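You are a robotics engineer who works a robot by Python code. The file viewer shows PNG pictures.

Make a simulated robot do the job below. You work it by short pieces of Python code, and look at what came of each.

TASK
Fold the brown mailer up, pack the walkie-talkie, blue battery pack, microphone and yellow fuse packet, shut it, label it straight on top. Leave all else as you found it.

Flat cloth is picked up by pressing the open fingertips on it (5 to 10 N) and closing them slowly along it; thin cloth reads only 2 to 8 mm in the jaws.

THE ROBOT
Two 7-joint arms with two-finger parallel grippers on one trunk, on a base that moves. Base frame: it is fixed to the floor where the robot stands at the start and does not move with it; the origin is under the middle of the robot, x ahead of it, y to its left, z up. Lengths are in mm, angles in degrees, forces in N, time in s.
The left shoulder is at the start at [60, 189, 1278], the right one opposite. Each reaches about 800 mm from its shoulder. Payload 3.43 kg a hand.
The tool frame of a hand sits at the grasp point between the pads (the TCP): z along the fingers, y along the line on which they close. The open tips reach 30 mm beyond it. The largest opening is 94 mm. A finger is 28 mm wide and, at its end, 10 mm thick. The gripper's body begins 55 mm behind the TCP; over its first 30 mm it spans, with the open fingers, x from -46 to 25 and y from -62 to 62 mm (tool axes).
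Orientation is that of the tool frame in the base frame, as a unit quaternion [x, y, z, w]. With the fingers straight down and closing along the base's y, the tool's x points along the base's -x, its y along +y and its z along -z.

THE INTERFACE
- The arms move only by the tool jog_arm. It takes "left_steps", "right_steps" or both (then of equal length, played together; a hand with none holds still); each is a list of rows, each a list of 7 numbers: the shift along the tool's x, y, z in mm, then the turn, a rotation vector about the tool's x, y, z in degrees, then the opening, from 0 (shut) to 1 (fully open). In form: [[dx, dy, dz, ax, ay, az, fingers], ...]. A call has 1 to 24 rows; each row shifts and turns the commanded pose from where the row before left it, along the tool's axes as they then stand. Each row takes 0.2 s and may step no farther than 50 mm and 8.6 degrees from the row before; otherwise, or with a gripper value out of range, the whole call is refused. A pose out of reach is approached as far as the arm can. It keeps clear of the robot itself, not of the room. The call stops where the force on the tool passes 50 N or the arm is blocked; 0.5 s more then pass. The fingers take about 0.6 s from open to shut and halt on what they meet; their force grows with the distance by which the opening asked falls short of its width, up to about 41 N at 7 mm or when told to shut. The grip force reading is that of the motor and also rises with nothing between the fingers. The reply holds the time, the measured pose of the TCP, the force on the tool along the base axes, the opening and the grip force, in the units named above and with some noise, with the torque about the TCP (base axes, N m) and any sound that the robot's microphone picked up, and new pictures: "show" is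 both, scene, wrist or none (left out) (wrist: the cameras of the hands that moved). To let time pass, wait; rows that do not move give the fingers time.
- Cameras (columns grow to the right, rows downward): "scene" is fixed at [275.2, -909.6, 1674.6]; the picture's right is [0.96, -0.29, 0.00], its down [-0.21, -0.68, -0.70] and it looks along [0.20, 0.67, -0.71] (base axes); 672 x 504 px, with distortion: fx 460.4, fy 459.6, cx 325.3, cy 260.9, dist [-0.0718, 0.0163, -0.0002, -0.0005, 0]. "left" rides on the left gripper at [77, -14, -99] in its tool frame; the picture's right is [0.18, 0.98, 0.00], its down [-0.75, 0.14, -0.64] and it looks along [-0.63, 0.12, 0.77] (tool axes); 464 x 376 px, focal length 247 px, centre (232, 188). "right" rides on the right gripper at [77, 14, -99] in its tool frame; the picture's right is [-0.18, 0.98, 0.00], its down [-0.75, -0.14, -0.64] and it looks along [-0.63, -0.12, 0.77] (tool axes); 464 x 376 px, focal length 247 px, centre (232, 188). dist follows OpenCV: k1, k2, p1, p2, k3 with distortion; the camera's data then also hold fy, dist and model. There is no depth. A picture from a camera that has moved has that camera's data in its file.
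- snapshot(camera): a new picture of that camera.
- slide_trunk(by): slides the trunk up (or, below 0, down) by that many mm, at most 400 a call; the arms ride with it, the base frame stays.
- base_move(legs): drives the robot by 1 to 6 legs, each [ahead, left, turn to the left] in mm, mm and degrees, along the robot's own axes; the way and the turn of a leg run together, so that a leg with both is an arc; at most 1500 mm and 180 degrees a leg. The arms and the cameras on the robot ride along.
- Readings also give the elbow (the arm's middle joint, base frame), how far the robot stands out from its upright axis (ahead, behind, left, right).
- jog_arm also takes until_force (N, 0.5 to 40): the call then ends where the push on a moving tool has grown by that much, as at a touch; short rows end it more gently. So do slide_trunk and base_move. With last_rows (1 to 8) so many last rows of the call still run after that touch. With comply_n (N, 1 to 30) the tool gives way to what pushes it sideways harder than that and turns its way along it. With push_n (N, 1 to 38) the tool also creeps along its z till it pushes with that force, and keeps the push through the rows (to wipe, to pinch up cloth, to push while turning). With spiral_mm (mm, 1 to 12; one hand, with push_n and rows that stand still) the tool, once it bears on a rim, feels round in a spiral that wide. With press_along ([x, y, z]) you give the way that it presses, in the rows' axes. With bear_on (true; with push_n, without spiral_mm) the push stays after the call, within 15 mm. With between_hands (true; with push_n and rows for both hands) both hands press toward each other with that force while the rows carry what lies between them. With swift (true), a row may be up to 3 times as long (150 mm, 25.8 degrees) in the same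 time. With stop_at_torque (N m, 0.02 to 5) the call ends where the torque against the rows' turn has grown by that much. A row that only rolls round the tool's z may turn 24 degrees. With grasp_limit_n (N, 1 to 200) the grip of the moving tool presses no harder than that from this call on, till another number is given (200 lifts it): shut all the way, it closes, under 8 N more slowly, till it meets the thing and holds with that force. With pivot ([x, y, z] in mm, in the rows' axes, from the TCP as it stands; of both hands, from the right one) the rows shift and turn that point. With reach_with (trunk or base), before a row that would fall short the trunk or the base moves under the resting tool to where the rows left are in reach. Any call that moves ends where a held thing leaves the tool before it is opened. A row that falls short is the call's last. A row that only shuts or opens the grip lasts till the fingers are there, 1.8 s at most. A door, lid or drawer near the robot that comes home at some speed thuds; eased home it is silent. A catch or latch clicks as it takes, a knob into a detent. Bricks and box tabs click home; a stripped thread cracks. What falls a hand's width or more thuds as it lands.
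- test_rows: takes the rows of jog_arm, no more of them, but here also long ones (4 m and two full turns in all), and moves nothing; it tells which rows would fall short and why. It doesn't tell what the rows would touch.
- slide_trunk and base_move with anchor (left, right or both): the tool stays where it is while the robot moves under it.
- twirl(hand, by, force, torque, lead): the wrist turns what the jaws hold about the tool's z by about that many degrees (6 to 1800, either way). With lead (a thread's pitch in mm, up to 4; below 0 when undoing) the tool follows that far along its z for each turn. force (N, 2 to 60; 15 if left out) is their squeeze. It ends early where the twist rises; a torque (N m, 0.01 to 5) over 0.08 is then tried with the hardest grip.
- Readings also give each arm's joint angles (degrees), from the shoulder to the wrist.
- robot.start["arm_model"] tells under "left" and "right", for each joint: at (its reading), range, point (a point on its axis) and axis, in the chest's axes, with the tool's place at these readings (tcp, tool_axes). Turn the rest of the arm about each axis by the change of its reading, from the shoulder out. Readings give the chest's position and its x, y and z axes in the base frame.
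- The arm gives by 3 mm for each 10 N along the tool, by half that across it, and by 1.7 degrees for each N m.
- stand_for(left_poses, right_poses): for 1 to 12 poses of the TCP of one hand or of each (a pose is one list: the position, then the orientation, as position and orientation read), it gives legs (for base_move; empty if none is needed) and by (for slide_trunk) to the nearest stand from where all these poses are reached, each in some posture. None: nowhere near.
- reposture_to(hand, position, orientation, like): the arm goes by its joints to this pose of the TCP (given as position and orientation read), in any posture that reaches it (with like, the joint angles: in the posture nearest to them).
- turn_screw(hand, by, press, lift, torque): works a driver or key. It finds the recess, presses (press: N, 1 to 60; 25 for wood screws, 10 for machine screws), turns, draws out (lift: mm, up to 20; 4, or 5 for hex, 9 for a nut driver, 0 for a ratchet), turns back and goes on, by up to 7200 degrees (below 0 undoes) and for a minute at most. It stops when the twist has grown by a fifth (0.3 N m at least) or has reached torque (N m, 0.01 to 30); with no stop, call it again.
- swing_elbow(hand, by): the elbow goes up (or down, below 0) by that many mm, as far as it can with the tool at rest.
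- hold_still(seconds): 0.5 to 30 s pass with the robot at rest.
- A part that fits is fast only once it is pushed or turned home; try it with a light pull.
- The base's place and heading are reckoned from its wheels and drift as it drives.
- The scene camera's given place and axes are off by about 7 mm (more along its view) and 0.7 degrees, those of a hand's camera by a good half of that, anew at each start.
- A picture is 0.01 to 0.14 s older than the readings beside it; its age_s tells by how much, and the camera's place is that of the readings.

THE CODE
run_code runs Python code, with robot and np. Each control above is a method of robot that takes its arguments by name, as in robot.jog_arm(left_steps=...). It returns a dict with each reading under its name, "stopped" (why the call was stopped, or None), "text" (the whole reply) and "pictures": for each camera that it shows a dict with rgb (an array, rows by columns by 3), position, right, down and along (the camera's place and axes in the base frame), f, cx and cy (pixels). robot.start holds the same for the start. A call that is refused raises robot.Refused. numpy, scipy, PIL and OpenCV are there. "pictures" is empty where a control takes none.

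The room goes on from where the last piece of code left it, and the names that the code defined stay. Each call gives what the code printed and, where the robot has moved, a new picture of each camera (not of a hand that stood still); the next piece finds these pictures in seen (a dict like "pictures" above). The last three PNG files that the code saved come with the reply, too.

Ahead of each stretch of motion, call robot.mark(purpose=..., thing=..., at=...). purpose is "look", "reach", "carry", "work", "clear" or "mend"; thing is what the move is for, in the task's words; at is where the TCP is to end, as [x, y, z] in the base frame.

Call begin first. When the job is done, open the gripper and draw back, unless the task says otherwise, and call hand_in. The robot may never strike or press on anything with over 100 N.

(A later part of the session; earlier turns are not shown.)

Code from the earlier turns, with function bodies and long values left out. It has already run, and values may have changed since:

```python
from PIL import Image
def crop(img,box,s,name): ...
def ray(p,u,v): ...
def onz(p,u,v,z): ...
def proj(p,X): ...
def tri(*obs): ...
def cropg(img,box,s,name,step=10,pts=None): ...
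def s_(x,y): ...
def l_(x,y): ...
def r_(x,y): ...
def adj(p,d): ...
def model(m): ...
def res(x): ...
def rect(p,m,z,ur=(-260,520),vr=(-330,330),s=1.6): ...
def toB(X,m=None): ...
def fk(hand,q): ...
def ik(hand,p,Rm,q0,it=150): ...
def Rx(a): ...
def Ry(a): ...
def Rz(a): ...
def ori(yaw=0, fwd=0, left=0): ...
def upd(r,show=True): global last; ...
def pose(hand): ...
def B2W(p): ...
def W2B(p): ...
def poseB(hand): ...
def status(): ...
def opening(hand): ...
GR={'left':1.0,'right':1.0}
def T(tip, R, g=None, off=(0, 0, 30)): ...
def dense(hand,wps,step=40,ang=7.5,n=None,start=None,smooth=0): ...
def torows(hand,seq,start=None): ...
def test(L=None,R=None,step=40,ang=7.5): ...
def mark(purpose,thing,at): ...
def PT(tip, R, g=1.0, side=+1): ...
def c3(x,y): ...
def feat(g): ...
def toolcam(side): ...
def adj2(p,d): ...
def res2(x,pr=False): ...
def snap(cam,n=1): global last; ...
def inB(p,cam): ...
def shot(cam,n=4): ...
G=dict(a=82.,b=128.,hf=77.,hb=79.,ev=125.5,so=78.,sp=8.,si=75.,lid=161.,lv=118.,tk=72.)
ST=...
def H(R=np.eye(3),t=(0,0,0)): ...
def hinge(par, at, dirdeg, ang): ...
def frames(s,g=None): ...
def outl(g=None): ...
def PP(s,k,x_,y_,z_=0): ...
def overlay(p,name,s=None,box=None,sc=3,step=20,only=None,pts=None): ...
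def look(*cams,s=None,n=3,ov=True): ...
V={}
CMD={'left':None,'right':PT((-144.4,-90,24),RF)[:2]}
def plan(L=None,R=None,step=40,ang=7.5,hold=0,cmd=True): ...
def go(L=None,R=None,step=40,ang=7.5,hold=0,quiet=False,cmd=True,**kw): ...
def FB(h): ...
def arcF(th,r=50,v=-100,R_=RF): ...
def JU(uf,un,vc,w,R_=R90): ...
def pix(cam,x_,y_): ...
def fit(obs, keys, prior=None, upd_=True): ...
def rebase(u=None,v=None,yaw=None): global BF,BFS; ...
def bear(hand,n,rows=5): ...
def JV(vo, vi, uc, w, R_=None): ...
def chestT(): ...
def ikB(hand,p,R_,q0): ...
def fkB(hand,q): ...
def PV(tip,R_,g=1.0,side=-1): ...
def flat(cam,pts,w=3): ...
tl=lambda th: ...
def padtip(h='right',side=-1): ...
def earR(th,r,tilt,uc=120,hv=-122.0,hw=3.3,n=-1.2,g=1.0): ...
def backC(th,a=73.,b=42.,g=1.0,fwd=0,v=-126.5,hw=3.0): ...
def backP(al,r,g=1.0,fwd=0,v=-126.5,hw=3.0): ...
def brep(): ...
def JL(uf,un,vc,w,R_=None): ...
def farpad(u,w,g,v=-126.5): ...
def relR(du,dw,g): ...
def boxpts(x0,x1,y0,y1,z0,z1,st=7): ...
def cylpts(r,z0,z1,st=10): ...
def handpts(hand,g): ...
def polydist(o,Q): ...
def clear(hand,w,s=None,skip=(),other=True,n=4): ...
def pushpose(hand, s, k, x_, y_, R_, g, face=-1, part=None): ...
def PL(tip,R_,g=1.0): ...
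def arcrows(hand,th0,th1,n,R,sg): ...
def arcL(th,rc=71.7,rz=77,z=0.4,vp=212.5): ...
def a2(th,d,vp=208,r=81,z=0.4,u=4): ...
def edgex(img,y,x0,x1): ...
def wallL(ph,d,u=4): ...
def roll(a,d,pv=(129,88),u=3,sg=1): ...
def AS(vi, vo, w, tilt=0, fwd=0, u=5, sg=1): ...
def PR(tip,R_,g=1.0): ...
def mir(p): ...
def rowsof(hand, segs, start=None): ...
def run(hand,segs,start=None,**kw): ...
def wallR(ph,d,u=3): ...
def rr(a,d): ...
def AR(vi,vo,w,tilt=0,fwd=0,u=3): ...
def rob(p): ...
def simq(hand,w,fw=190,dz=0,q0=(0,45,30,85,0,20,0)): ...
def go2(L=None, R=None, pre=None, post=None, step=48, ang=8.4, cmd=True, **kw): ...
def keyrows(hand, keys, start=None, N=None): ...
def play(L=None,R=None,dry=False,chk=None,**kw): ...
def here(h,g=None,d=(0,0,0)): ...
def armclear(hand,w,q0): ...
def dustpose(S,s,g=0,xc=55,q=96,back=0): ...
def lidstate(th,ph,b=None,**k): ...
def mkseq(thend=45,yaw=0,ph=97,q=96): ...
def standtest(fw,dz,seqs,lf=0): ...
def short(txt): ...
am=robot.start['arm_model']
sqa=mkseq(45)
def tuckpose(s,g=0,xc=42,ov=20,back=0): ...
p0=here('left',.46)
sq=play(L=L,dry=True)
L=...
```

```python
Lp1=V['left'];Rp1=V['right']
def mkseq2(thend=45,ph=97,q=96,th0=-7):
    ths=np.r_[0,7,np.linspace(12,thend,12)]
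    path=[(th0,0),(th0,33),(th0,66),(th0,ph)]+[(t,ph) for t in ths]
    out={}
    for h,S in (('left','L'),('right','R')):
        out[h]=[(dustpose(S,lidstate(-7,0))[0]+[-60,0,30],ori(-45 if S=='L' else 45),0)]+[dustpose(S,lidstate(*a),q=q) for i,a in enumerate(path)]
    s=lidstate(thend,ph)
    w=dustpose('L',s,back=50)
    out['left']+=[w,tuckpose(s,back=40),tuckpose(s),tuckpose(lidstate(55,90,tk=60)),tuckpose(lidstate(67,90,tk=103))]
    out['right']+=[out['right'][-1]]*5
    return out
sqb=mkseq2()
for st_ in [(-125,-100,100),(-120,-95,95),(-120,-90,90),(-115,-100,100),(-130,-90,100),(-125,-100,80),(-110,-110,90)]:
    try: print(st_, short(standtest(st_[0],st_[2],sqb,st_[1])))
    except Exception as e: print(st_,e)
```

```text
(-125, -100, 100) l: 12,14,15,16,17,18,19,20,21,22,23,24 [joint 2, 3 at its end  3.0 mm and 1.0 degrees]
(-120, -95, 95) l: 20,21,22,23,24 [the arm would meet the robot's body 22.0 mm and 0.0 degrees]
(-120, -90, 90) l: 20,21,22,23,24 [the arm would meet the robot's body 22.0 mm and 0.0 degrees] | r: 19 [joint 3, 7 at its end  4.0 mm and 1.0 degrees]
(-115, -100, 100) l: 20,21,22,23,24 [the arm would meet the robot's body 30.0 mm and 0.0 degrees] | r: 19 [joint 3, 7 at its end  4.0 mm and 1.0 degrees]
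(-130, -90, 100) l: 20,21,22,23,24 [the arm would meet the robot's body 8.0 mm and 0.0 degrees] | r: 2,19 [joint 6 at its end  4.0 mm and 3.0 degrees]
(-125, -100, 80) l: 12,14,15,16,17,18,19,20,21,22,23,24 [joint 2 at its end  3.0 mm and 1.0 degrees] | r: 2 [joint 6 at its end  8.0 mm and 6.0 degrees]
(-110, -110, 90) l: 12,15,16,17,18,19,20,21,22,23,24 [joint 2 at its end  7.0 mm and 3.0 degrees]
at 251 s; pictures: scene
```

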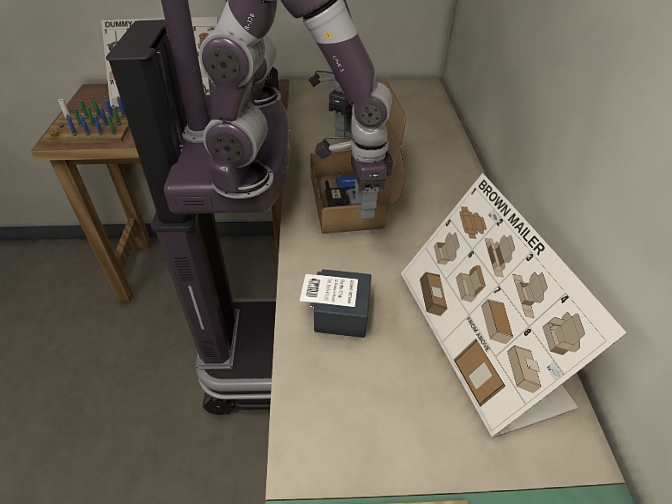

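```python
def seqX(fw,lf,dz,thm=12,thend=48,ph=97,q=96,dz0=0,fw0=0):
    d=Rz(-6.3)@np.array([fw,lf,dz]);d0=Rz(-6.3)@np.array([fw0,0,dz0]);out={}
    for h,S in (('left','L'),('right','R')):
        a=[(dustpose(S,lidstate(-7,0))[0]+[-60,0,30],ori(-45 if S=='L' else 45),0)]+[dustpose(S,lidstate(*x),q=q) for x in [(-7,0),(-7,50),(-7,ph),(thm,ph)]]
        a=[(w[0]-d0,w[1],0) for w in a]
        b=[dustpose(S,lidstate(t,ph),q=q) for t in np.linspace(thm,thend,9)]
        s=lidstate(thend,ph)
        if h=='left':
            wb=dustpose('L',s,back=50)
            b+=[wb,(wb[0]+[0,70,0],wb[1],0),tuckpose(s,back=40),tuckpose(s),tuckpose(lidstate(55,90,tk=60)),tuckpose(lidstate(67,90,tk=103))]
        else:
            wb=dustpose('R',s,back=50)
            b+=[wb,(wb[0]+[0,-80,0],wb[1],0),T((-40,-190,230),ori(0,30)),T((-40,0,200),ori(0,20)),T((-40,0,150),ori(0,20)),T((-50,0,85),ori(0,20))]
        out[h]=a+[(w[0]-d,w[1],0) for w in b]
    return out
for a in [(-250,0,0),(-300,0,0),(-350,0,0),(-300,0,-80),(-350,0,-80),(-300,0,60),(-400,0,0)]:
    try: print(a, short(standtest(0,0,seqX(*a))))
    except Exception as e: print(a,e)
```

```text
(-250, 0, 0) l: 16,17,18,19,20 [joint 2, 7 at its end  36.0 mm and 1.0 degrees] | r: 13,16,17,18,19,20 [joint 3 at its end  3.0 mm and 1.0 degrees]
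(-300, 0, 0) l: 17,18,19,20 [joint 2, 7 at its end  63.0 mm and 125.0 degrees] | r: 16,17,18,19,20 [joint 3, 5, 7 at its end  50.0 mm and 1.0 degrees]
(-350, 0, 0) l: 17,18,19,20 [joint 3, 5, 7 at its end  62.0 mm and 121.0 degrees] | r: 6,16,17,18,19,20 [joint 6 at its end  8.0 mm and 0.0 degrees]
(-300, 0, -80) l: 17,18,19,20 [joint 2, 5, 7 at its end  61.0 mm and 122.0 degrees] | r: 16,17,18,19,20 [joint 2, 5, 7 at its end  40.0 mm and 1.0 degrees]
(-350, 0, -80) l: 6,17,18,19,20 [joint 6 at its end  27.0 mm and 0.0 degrees] | r: 6,7,17,18,19,20 [joint 6 at its end  48.0 mm and 0.0 degrees]
(-300, 0, 60) l: 16,17,18,19,20 [joint 3, 7 at its end  26.0 mm and 1.0 degrees] | r: 13,16,17,18,19,20 [joint 3 at its end  4.0 mm and 2.0 degrees]
(-400, 0, 0) l: 6,17,18,19,20 [joint 6 at its end  32.0 mm and 0.0 degrees] | r: 6,7,17,18,19,20 [joint 6 at its end  58.0 mm and 0.0 degrees]
at 251 s; pictures: scene
```

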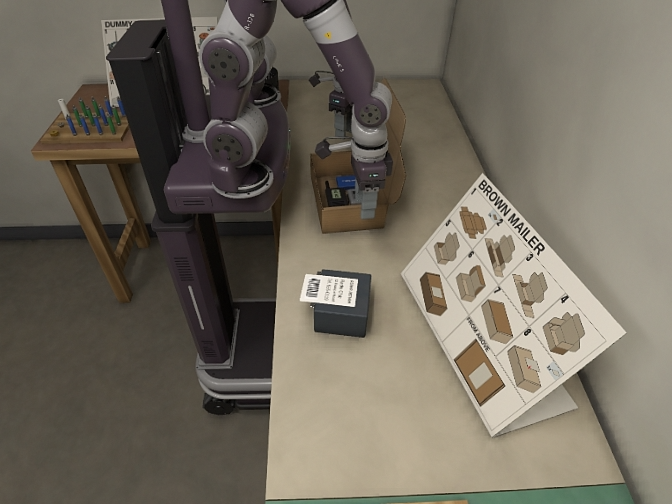

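```python
def seqY(fw,lf,dz,thm=12,thend=47,ph=97,q=96):
    d=Rz(-6.3)@np.array([fw,lf,dz]);out={}
    for h,S in (('left','L'),('right','R')):
        a=[(dustpose(S,lidstate(-7,0))[0]+[-60,0,30],ori(-45 if S=='L' else 45),0)]+[dustpose(S,lidstate(*x),q=q) for x in [(-7,0),(-7,50),(-7,ph),(thm,ph)]]
        b=[dustpose(S,lidstate(t,ph),q=q) for t in np.linspace(thm,thend,9)]
        s=lidstate(thend,ph)
        if h=='left':
            wb=dustpose('L',s,back=50);tp=wb[0]+30*wb[1][:,2]
            b+=[T(tp+[-10,0,-10],ori(0,55)),T(tp+[-10,60,0],Rz(-25)@ori(0,70)),tuckpose(s,back=40),tuckpose(s),tuckpose(lidstate(55,90,tk=60)),tuckpose(lidstate(67,90,tk=103))]
        else:
            wb=dustpose('R',s,back=50);tp=wb[0]+30*wb[1][:,2]
            b+=[T(tp+[-15,0,-10],ori(0,40)),T(tp+[-15,-80,0],ori(0,15)),T((-60,-190,260),ori(0,0)),T((-30,0,240),ori(0,0)),T((-40,0,150),ori(0,0)),T((-50,0,85),ori(0,0))]
        out[h]=a+[(w[0]-d,w[1],0) for w in b]
    return out
for a in [(-250,-105,0),(-300,-110,0),(-250,-105,60),(-200,-100,60),(-200,-100,0),(-250,-95,30),(-250,-120,30)]:
    try: print(a, short(standtest(0,0,seqY(*a))))
    except Exception as e: print(a,e)
```

```text
(-250, -105, 0) l: 13,14,15,16,17,18,19,20 [joint 2, 3 at its end  10.0 mm and 4.0 degrees] | r: 17,18,19,20 [joint 6 at its end  17.0 mm and 2.0 degrees]
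(-300, -110, 0) l: 14,15,16,17,18,19,20 [joint 3 at its end  13.0 mm and 5.0 degrees] | r: 17,18,19,20 [joint 6 at its end  36.0 mm and 5.0 degrees]
(-250, -105, 60) l: 12,13,14,15,16,17,18,19,20 [joint 3 at its end  9.0 mm and 4.0 degrees] | r: 16,18,19 [the arm can't take that pose from this p 17.0 mm and 5.0 degrees]
(-200, -100, 60) r: 17,18 [the arm can't take that pose from this p 118.0 mm and 15.0 degrees]
(-200, -100, 0) l: 11,12,13,14,15,16,17,18,19,20 [joint 2 at its end  3.0 mm and 1.0 degrees] | r: 18,19 [joint 3, 6 at its end  157.0 mm and 1.0 degrees]
(-250, -95, 30) r: 16,18,19 [the arm can't take that pose from this p 18.0 mm and 5.0 degrees]
(-250, -120, 30) l: 12,14,15,16,17,18,19,20 [joint 3 at its end  4.0 mm and 2.0 degrees] | r: 17,18,19,20 [joint 6 at its end  4.0 mm and 1.0 degrees]
at 251 s; pictures: scene
```

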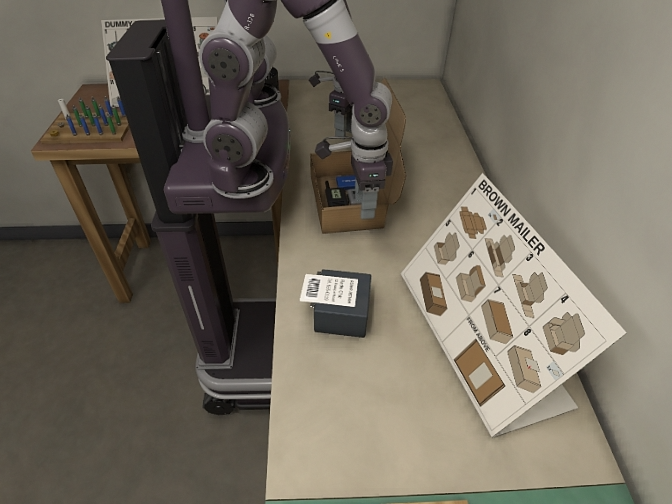

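```python
s0=lidstate(-7,0)
wl=dustpose('L',s0,.25,xc=62,back=52);wr=dustpose('R',s0,.25,xc=62,back=52)
print(wl[0]+30*wl[1][:,2],wr[0]+30*wr[1][:,2])
L=[(3,T((38,165,195),ori(-60),.3)),(6,T((80,190,236),Ry(4)@ori(-80),.27)),(8,wl)]
R=[(6,T((25,-235,225),ori(45),.35)),(10,T((80,-197,240),Ry(4)@ori(76),.27)),(12,wr)]
L=[(4,L[0][1]),(9,L[1][1]),(12,L[2][1])]
sq=play(L,R,dry=True)
print(Ry(4)@ori(-80)[:,2],wl[1][:,2])
```

```text
[115.  179.6 227.3] [ 111.9 -180.4  227.3]
left 12 rows; longest 19.6 mm 5.0 deg
right 12 rows; longest 21.0 mm 7.8 deg
left {'dL': (15.1, 12, 'f+'), 'tk': (25.5, 12, 'body'), 'lid': (44.0, 1, 'body')}
right {'dR': (15.1, 12, 'f+'), 'tk': (25.5, 12, 'body')}
every row is in reach
[-0.1  0.  -1. ] [-0.1  0.  -1. ]
at 251 s; pictures: scene
```

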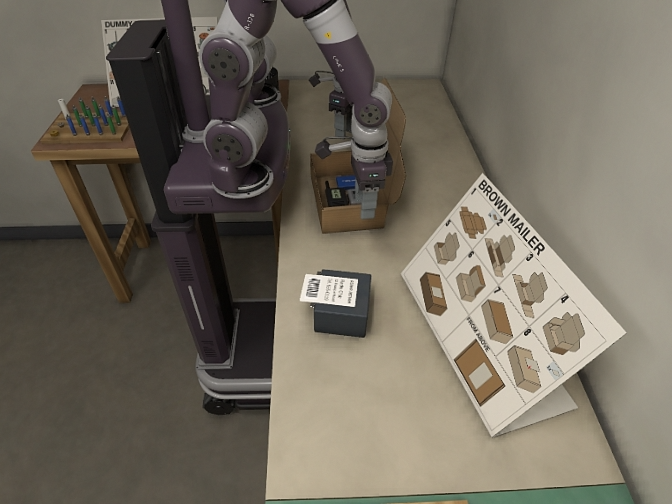

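```python
mark('reach','brown mailer: lid side flaps',wl[0])
r=play(L,R,grasp_limit_n=200)
look('left','right','scene')
```

```text
left 12 rows, miss [ 1.1 -1.9  0. ] [0.3 0.3 0.3]
right 12 rows, miss [-1.6 -2.5  0.6] [-0.2 -0.1  0.2]
t 255.3 stopped None
left tcp [119.8 177.7 257.1] tip [116.  177.8 227.3] z [-0.13, 0.01, -0.99] y [0.99, -0.0, -0.13] F [-0.1  0.7 -0.6] w 23.9 gf 0.0 q [5, 10, 18, 106, 0, 53, -88]
right tcp [ 114.  -182.9  257.7] tip [ 110.4 -183.   227.9] z [-0.12, -0.0, -0.99] y [-0.99, 0.01, 0.12] F [ 0.4  0.2 -0.6] w 23.7 gf 0.1 q [-7, 22, 4, 106, 0, 55, -89]
  > left joints allow a turn about the tool's z of: [80.0, -260.0]
  > right joints allow a turn about the tool's z of: [260.0, -80.0]
  > stops so far: 2, the hardest at 62 N
at 255 s; pictures: scene, right, left, a.png, b.png, c.png
```

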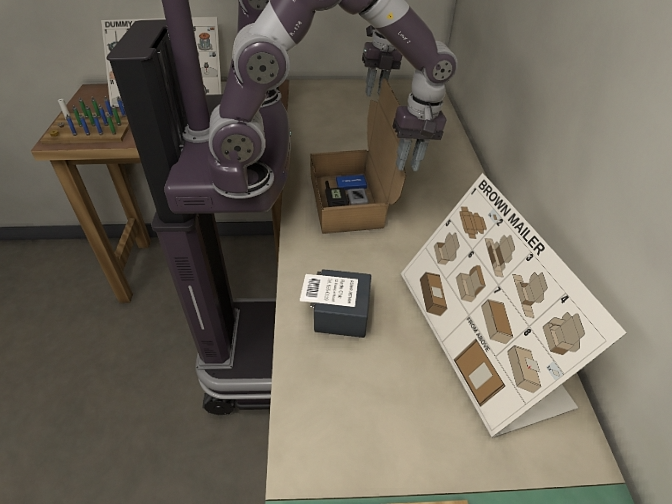

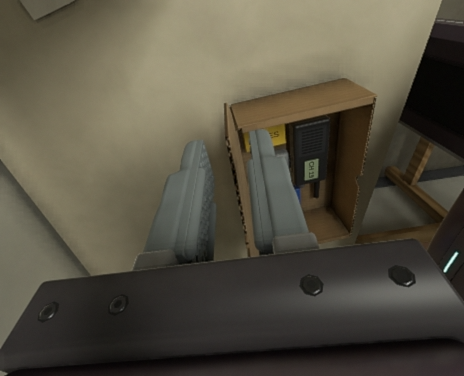

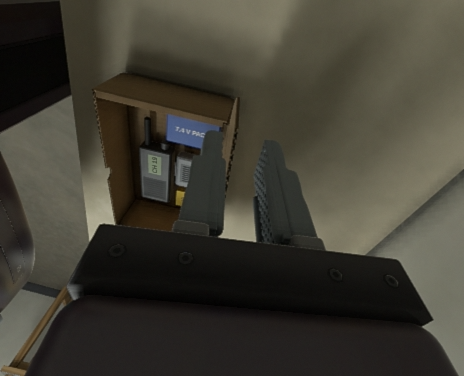

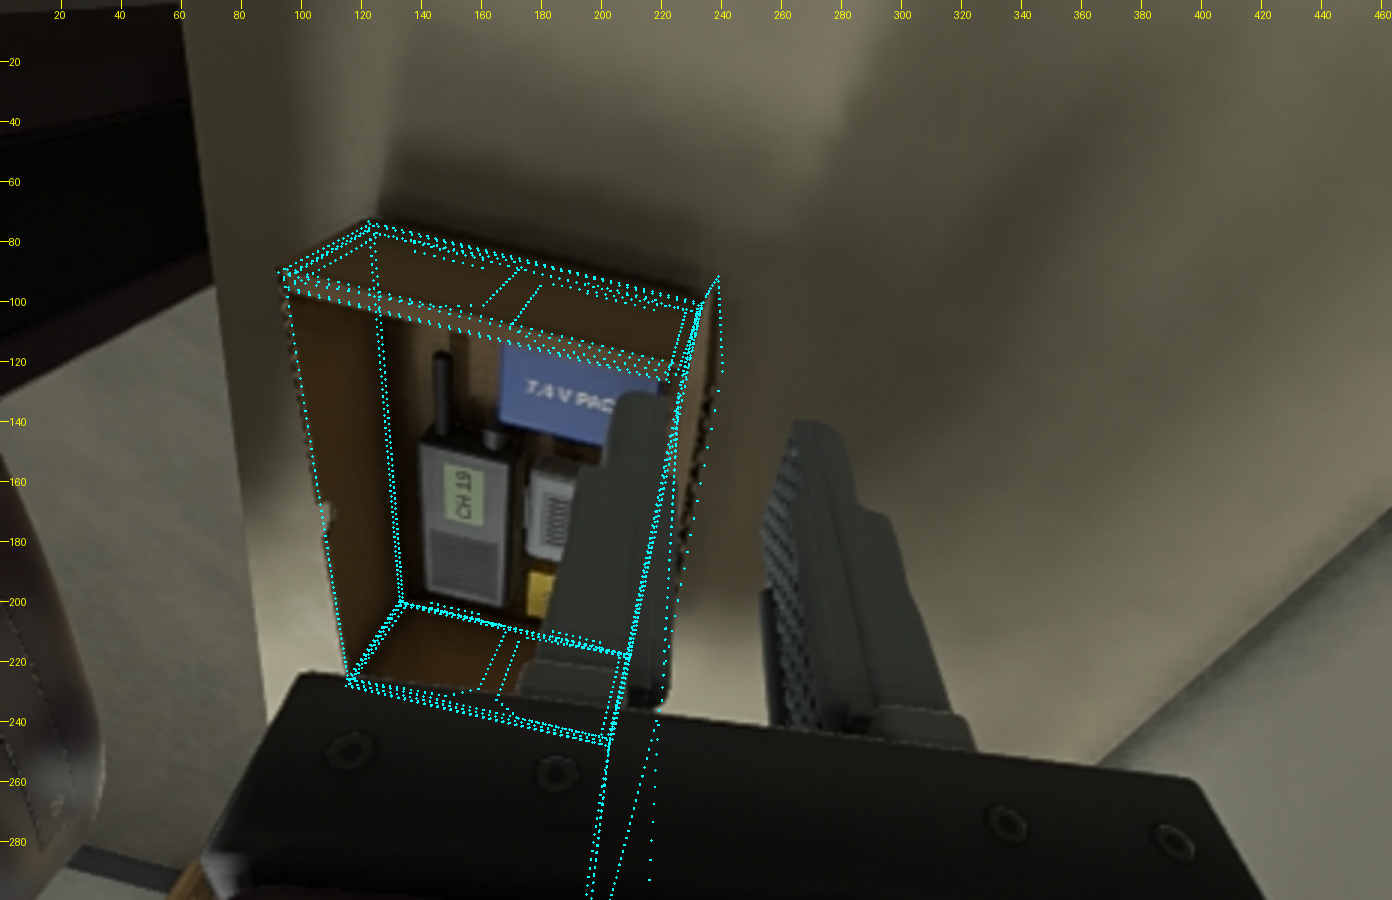

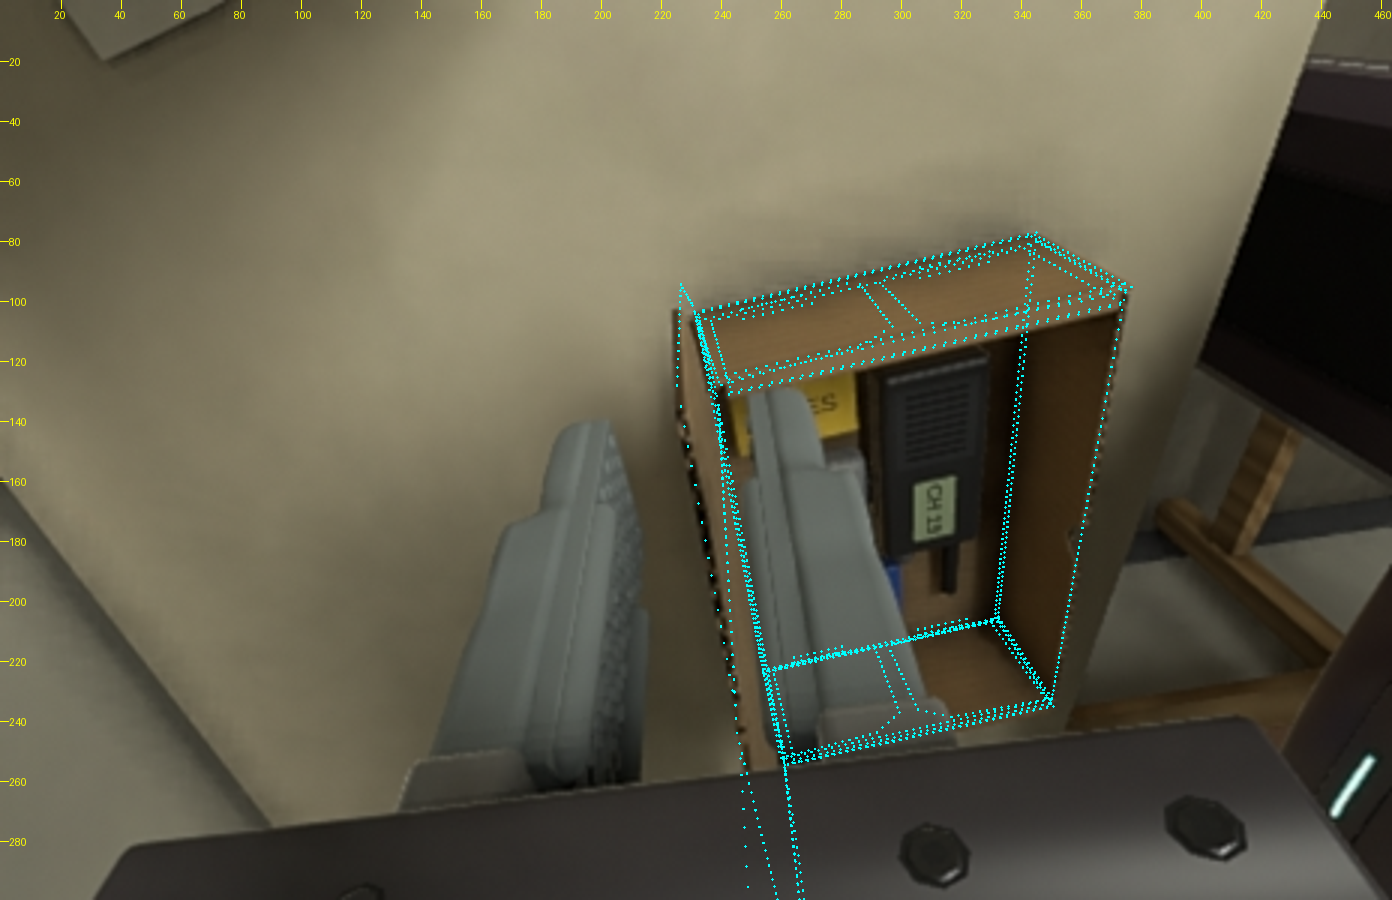

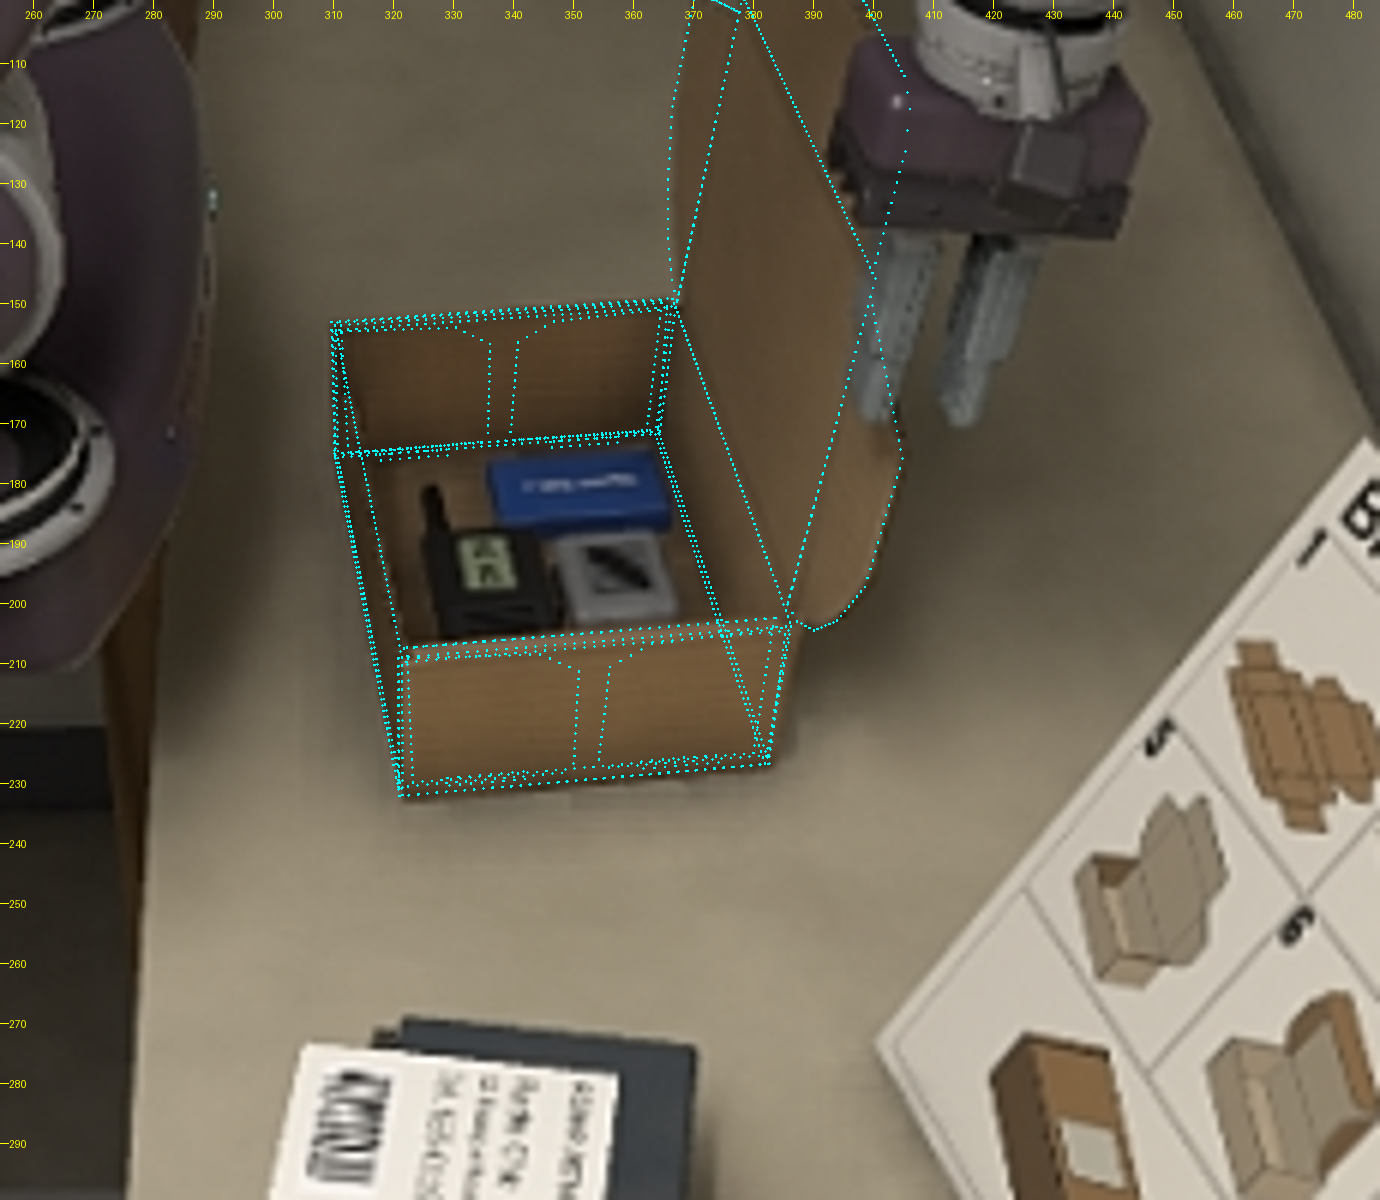

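```python
Lp2=V['left'];Rp2=V['right'];Sp2=V['scene']
def boost(rgb,gam=.6): return (255*(np.asarray(rgb,float)/255)**gam).clip(0,255).astype(np.uint8)
cropg(boost(Lp2['rgb']),(200,80,270,240),7,'a.png',10)
cropg(boost(Rp2['rgb']),(200,85,270,260),7,'b.png',10)
cropg(boost(Sp2['rgb']),(350,65,430,235),7,'c.png',10)
A_,B_,C_=[Image.open(n) for n in ('a.png','b.png','c.png')]
im=Image.new('RGB',(A_.width+B_.width+C_.width,max(A_.height,B_.height,C_.height)));im.paste(A_,(0,0));im.paste(B_,(A_.width,0));im.paste(C_,(A_.width+B_.width,0));im.save('a.png')
cropg(boost(Lp1['rgb']),(260,150,464,330),6,'b.png',10)
cropg(boost(Rp1['rgb']),(310,120,464,300),6,'c.png',10)
```

```text
at 255 s; pictures: a.png, b.png, c.png
```

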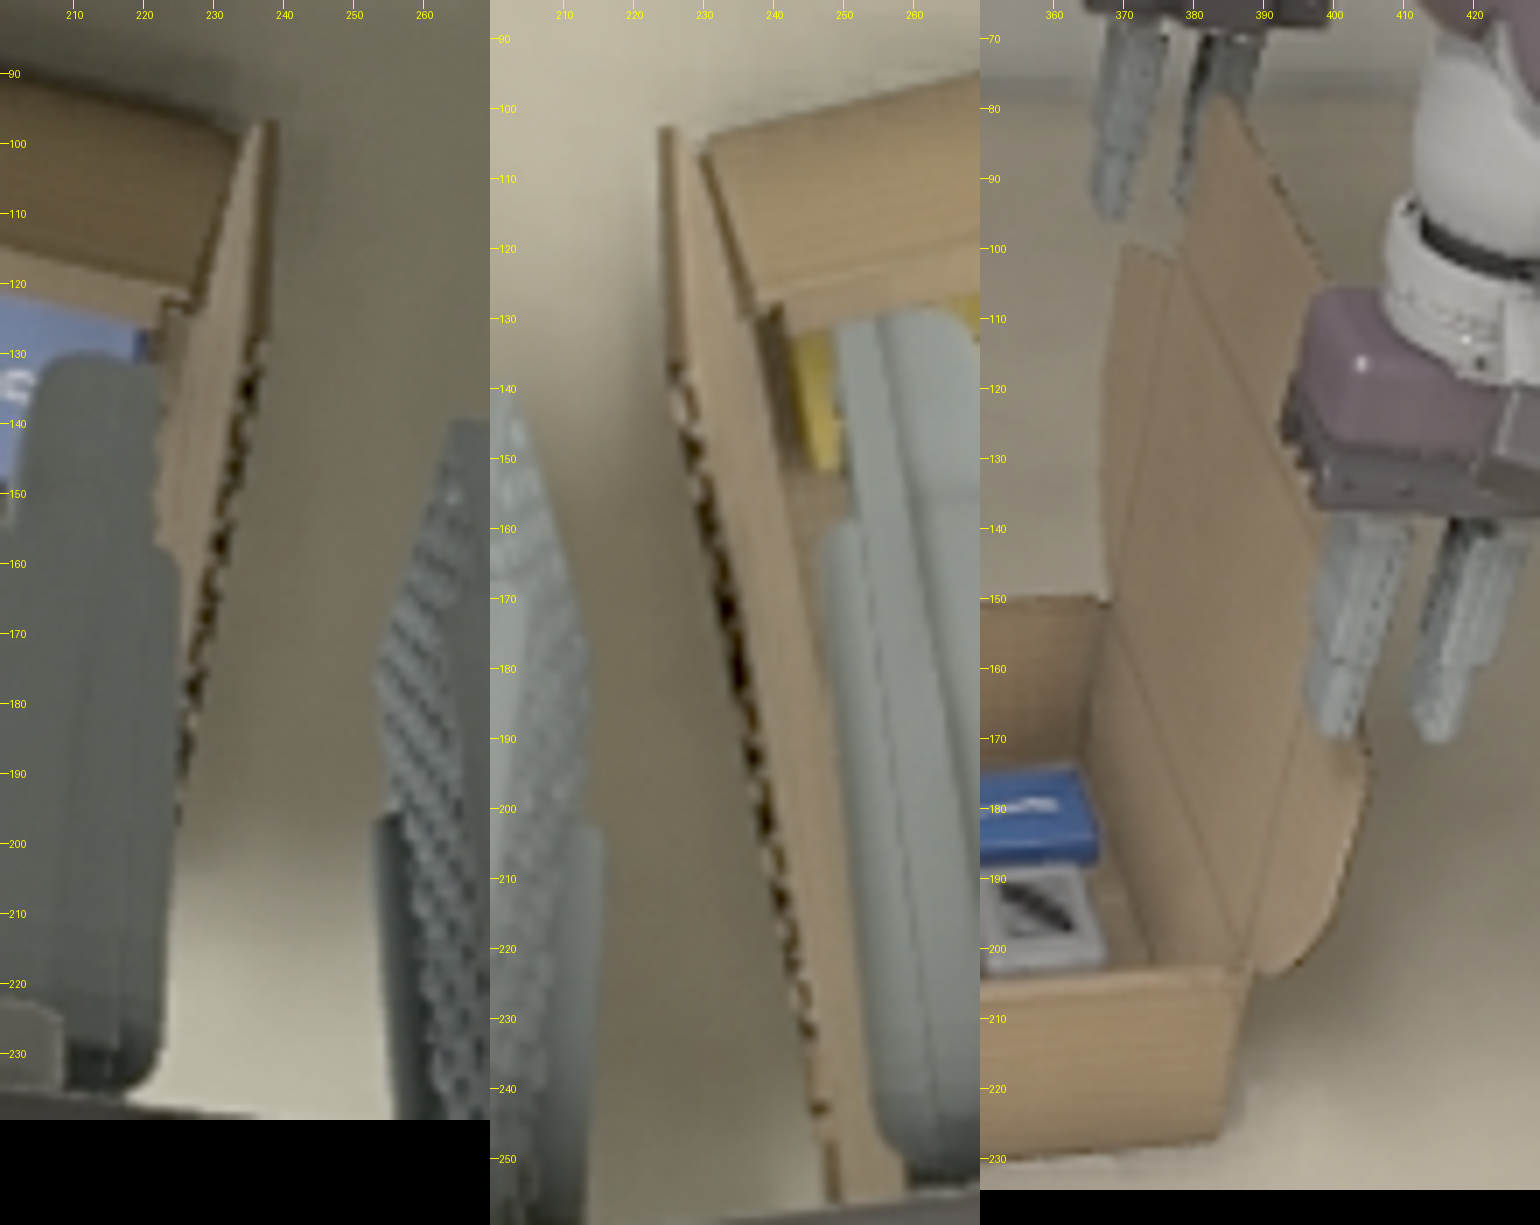

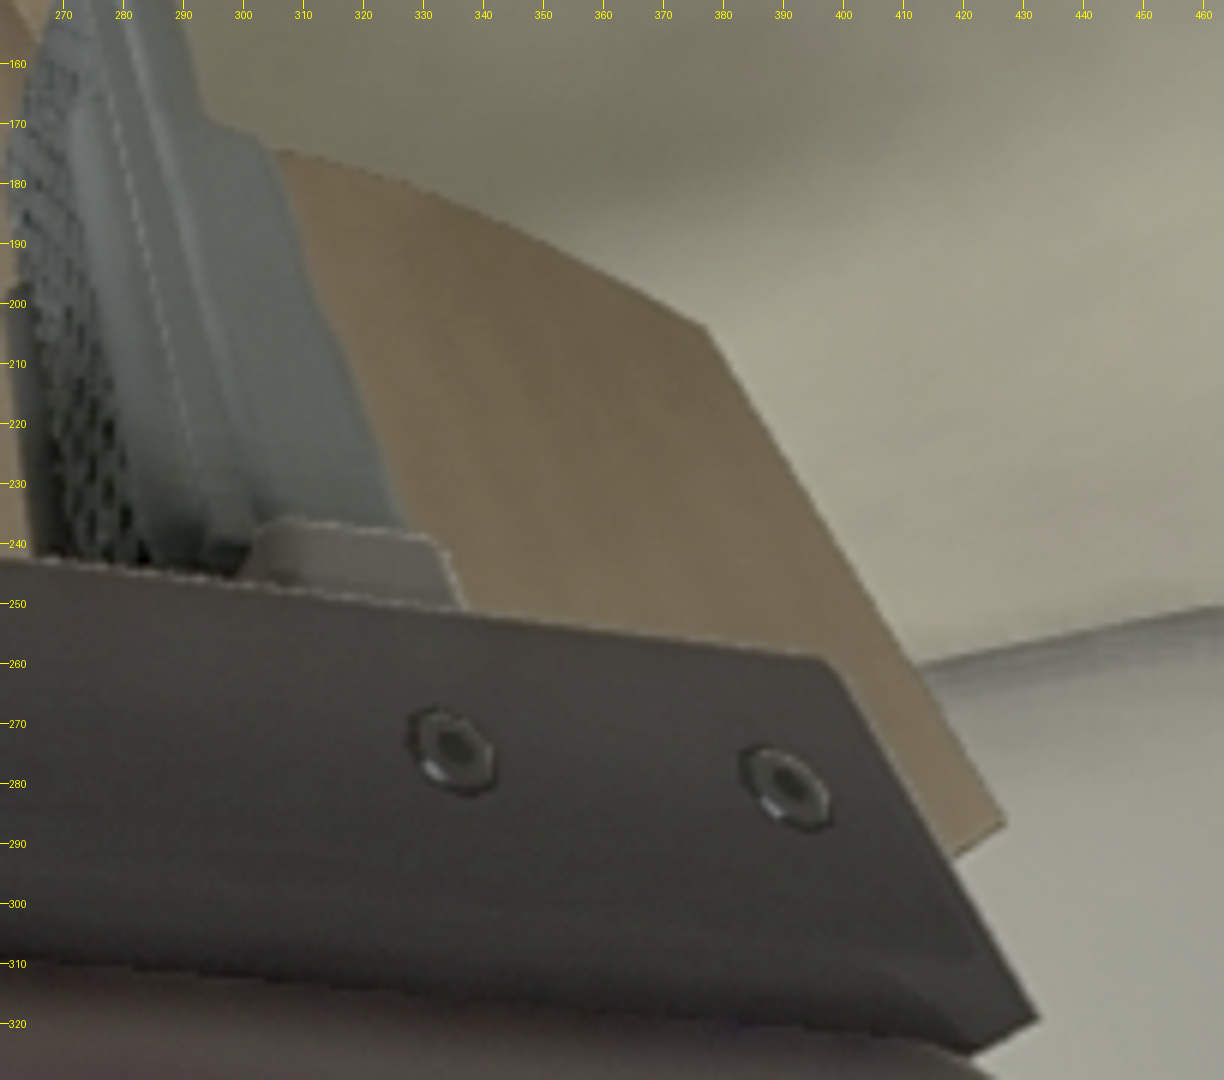

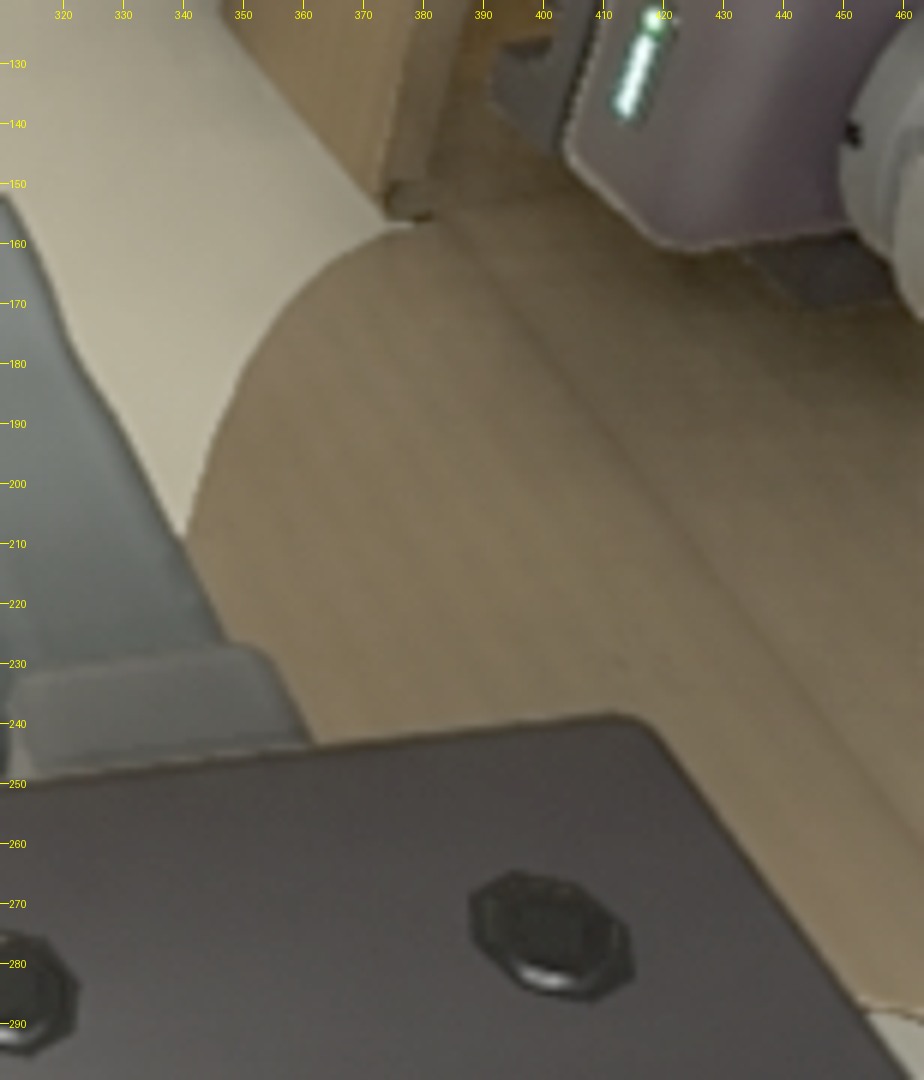

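```python
def inlid(X,s=None):
    M=np.linalg.inv(frames(s or ST)['lid']);return (M@np.r_[X,1])[:3]
def onpanel(p,x_,y_,k='lid',z_=1.5,s=None):
    M=np.linalg.inv(frames(s or ST)[k]);o,d=ray(p,x_,y_);o=(M@np.r_[o,1])[:3];d=M[:3,:3]@d
    return o+d*(z_-o[2])/d[2]
for ob in [((Lp1,377.3,204),(Lp2,237,97)),((Lp1,427,286.5),(Lp2,234.8,130.5))]:
    X,e=tri(*ob);print(X,e,inlid(X))
print('L on plane',onpanel(Lp1,377.3,204),onpanel(Lp1,427,286.5),onpanel(Lp1,418,292.5),onpanel(Lp1,330,180.5),onpanel(Lp1,306,174))
print('R crease',[onpanel(Rp1,*a) for a in [(385,156),(420,202),(463,260)]])
print('R edge',[onpanel(Rp1,*a) for a in [(375,157),(360,168),(350,182),(341,206),(453,287),(463,289)]])
for a in [(226,103),(227,136),(249.5,247)]:
    o,d=ray(Rp2,*a);M=np.linalg.inv(frames(ST)['lid']);o=(M@np.r_[o,1])[:3];d=M[:3,:3]@d
    print(a,[np.round(o+d*(y-o[1])/d[1],1).tolist() for y in ((-183,-186) if a[1]<200 else (-116,-119))])
print('scene',[onpanel(Sp2,*a) for a in [(369.8,99.3),(377,101.5),(367,117),(367.7,149.5),(378.3,103),(383,78),(385,78.5),(404.7,175),(387,201),(395.5,166)]])
```

```text
[102.9 185.7 148.4] [0.6680191476592197, 0.6680191476592446] [ 68.2 186.    2.5]
[108.2 184.8 207. ] [1.2708499245142049, 1.2708499245141947] [127.  185.2   4.4]
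L on plane [ 67.2 186.8   1.5] [125.5 186.8   1.5] [127.5 181.4   1.5] [ 32.  165.1   1.5] [ 15.1 149.1   1.5]
R crease [array([   8.6, -119.8,    1.5]), array([  72.5, -117.9,    1.5]), array([ 127.7, -117. ,    1.5])]
R edge [array([   8. , -129.7,    1.5]), array([  21.1, -149.9,    1.5]), array([  38.5, -165.9,    1.5]), array([  66.3, -183.6,    1.5]), array([ 145.7, -134.5,    1.5]), array([ 147.6, -129.3,    1.5])]
(226, 103) [[67.4, -183.0, -0.3], [75.6, -186.0, 0.4]]
(227, 136) [[125.1, -183.0, 1.2], [130.9, -186.0, 1.9]]
(249.5, 247) [[162.6, -116.0, 4.2], [164.9, -119.0, 4.5]]
scene [array([122.1, 193.8,   1.5]), array([150. , 124.1,   1.5]), array([ 70.8, 186.2,   1.5]), array([  5.9, 115.3,   1.5]), array([152.6, 110.3,   1.5]), array([219.3, 115.9,   1.5]), array([225.6,  98.8,   1.5]), array([ 128.7, -187.3,    1.5]), array([   8. , -127.3,    1.5]), array([ 108.1, -121.1,    1.5])]
at 255 s; pictures: none, as the robot has not moved
```

```python
G['lv']=116.7
_outl0=outl
def outl(g=None):
    O=_outl0(g);dust=[(0,4),(13,8),(33,19),(49,36),(68,67),(68,127),(0,151.5)]
    O['dL']=[(p,-q) for p,q in dust];O['dR']=list(dust);return O
ST['lid']=-4.0
XC=57
s0=lidstate(-6.5,0)
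CMD['left']=CMD['right']=None
L=[(3,dustpose('L',s0,.17,xc=XC)),(4,dustpose('L',s0,0,xc=XC))]
R=[(3,dustpose('R',s0,.17,xc=XC)),(4,dustpose('R',s0,0,xc=XC))]
sq=play(L,R,dry=True,chk={'left':.1,'right':.1})
mark('reach','brown mailer: lid side flaps',L[0][1][0])
r=play(L,R)
look('left','right')
```

```text
left 4 rows; longest 27.2 mm 0.3 deg
right 4 rows; longest 27.6 mm 0.2 deg
left {'dL': (3.1, 4, 'f+'), 'tk': (13.7, 3, 'body')}
right {'dR': (3.1, 4, 'f-'), 'tk': (13.7, 3, 'body')}
every row is in reach
left 4 rows, miss [ 0.1 -1.1  0.6] [-0.2 -0.3  0. ]
right 4 rows, miss [ 0.9  0.8 -1.6] [ 0.4 -0.2 -0. ]
t 257.0 stopped None
left tcp [111.2 172.2 206.2] tip [108.  172.1 176.4] z [-0.11, -0.0, -0.99] y [0.99, -0.01, -0.11] F [ 1.1 -0.9  0.4] w 6.4 gf 41.4 q [4, 12, 23, 109, 1, 42, -89]
right tcp [ 109.  -173.3  204. ] tip [ 105.7 -173.   174.2] z [-0.11, 0.01, -0.99] y [-0.99, 0.01, 0.11] F [ 1.3 -1.2  0.3] w 6.2 gf 40.8 q [-9, 25, 9, 108, 1, 44, -88]
  > left joints allow a turn about the tool's z of: [80.0, -260.0]
  > right joints allow a turn about the tool's z of: [260.0, -80.0]
  > stops so far: 2, the hardest at 62 N
at 257 s; pictures: scene, right, left, a.png, b.png
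```

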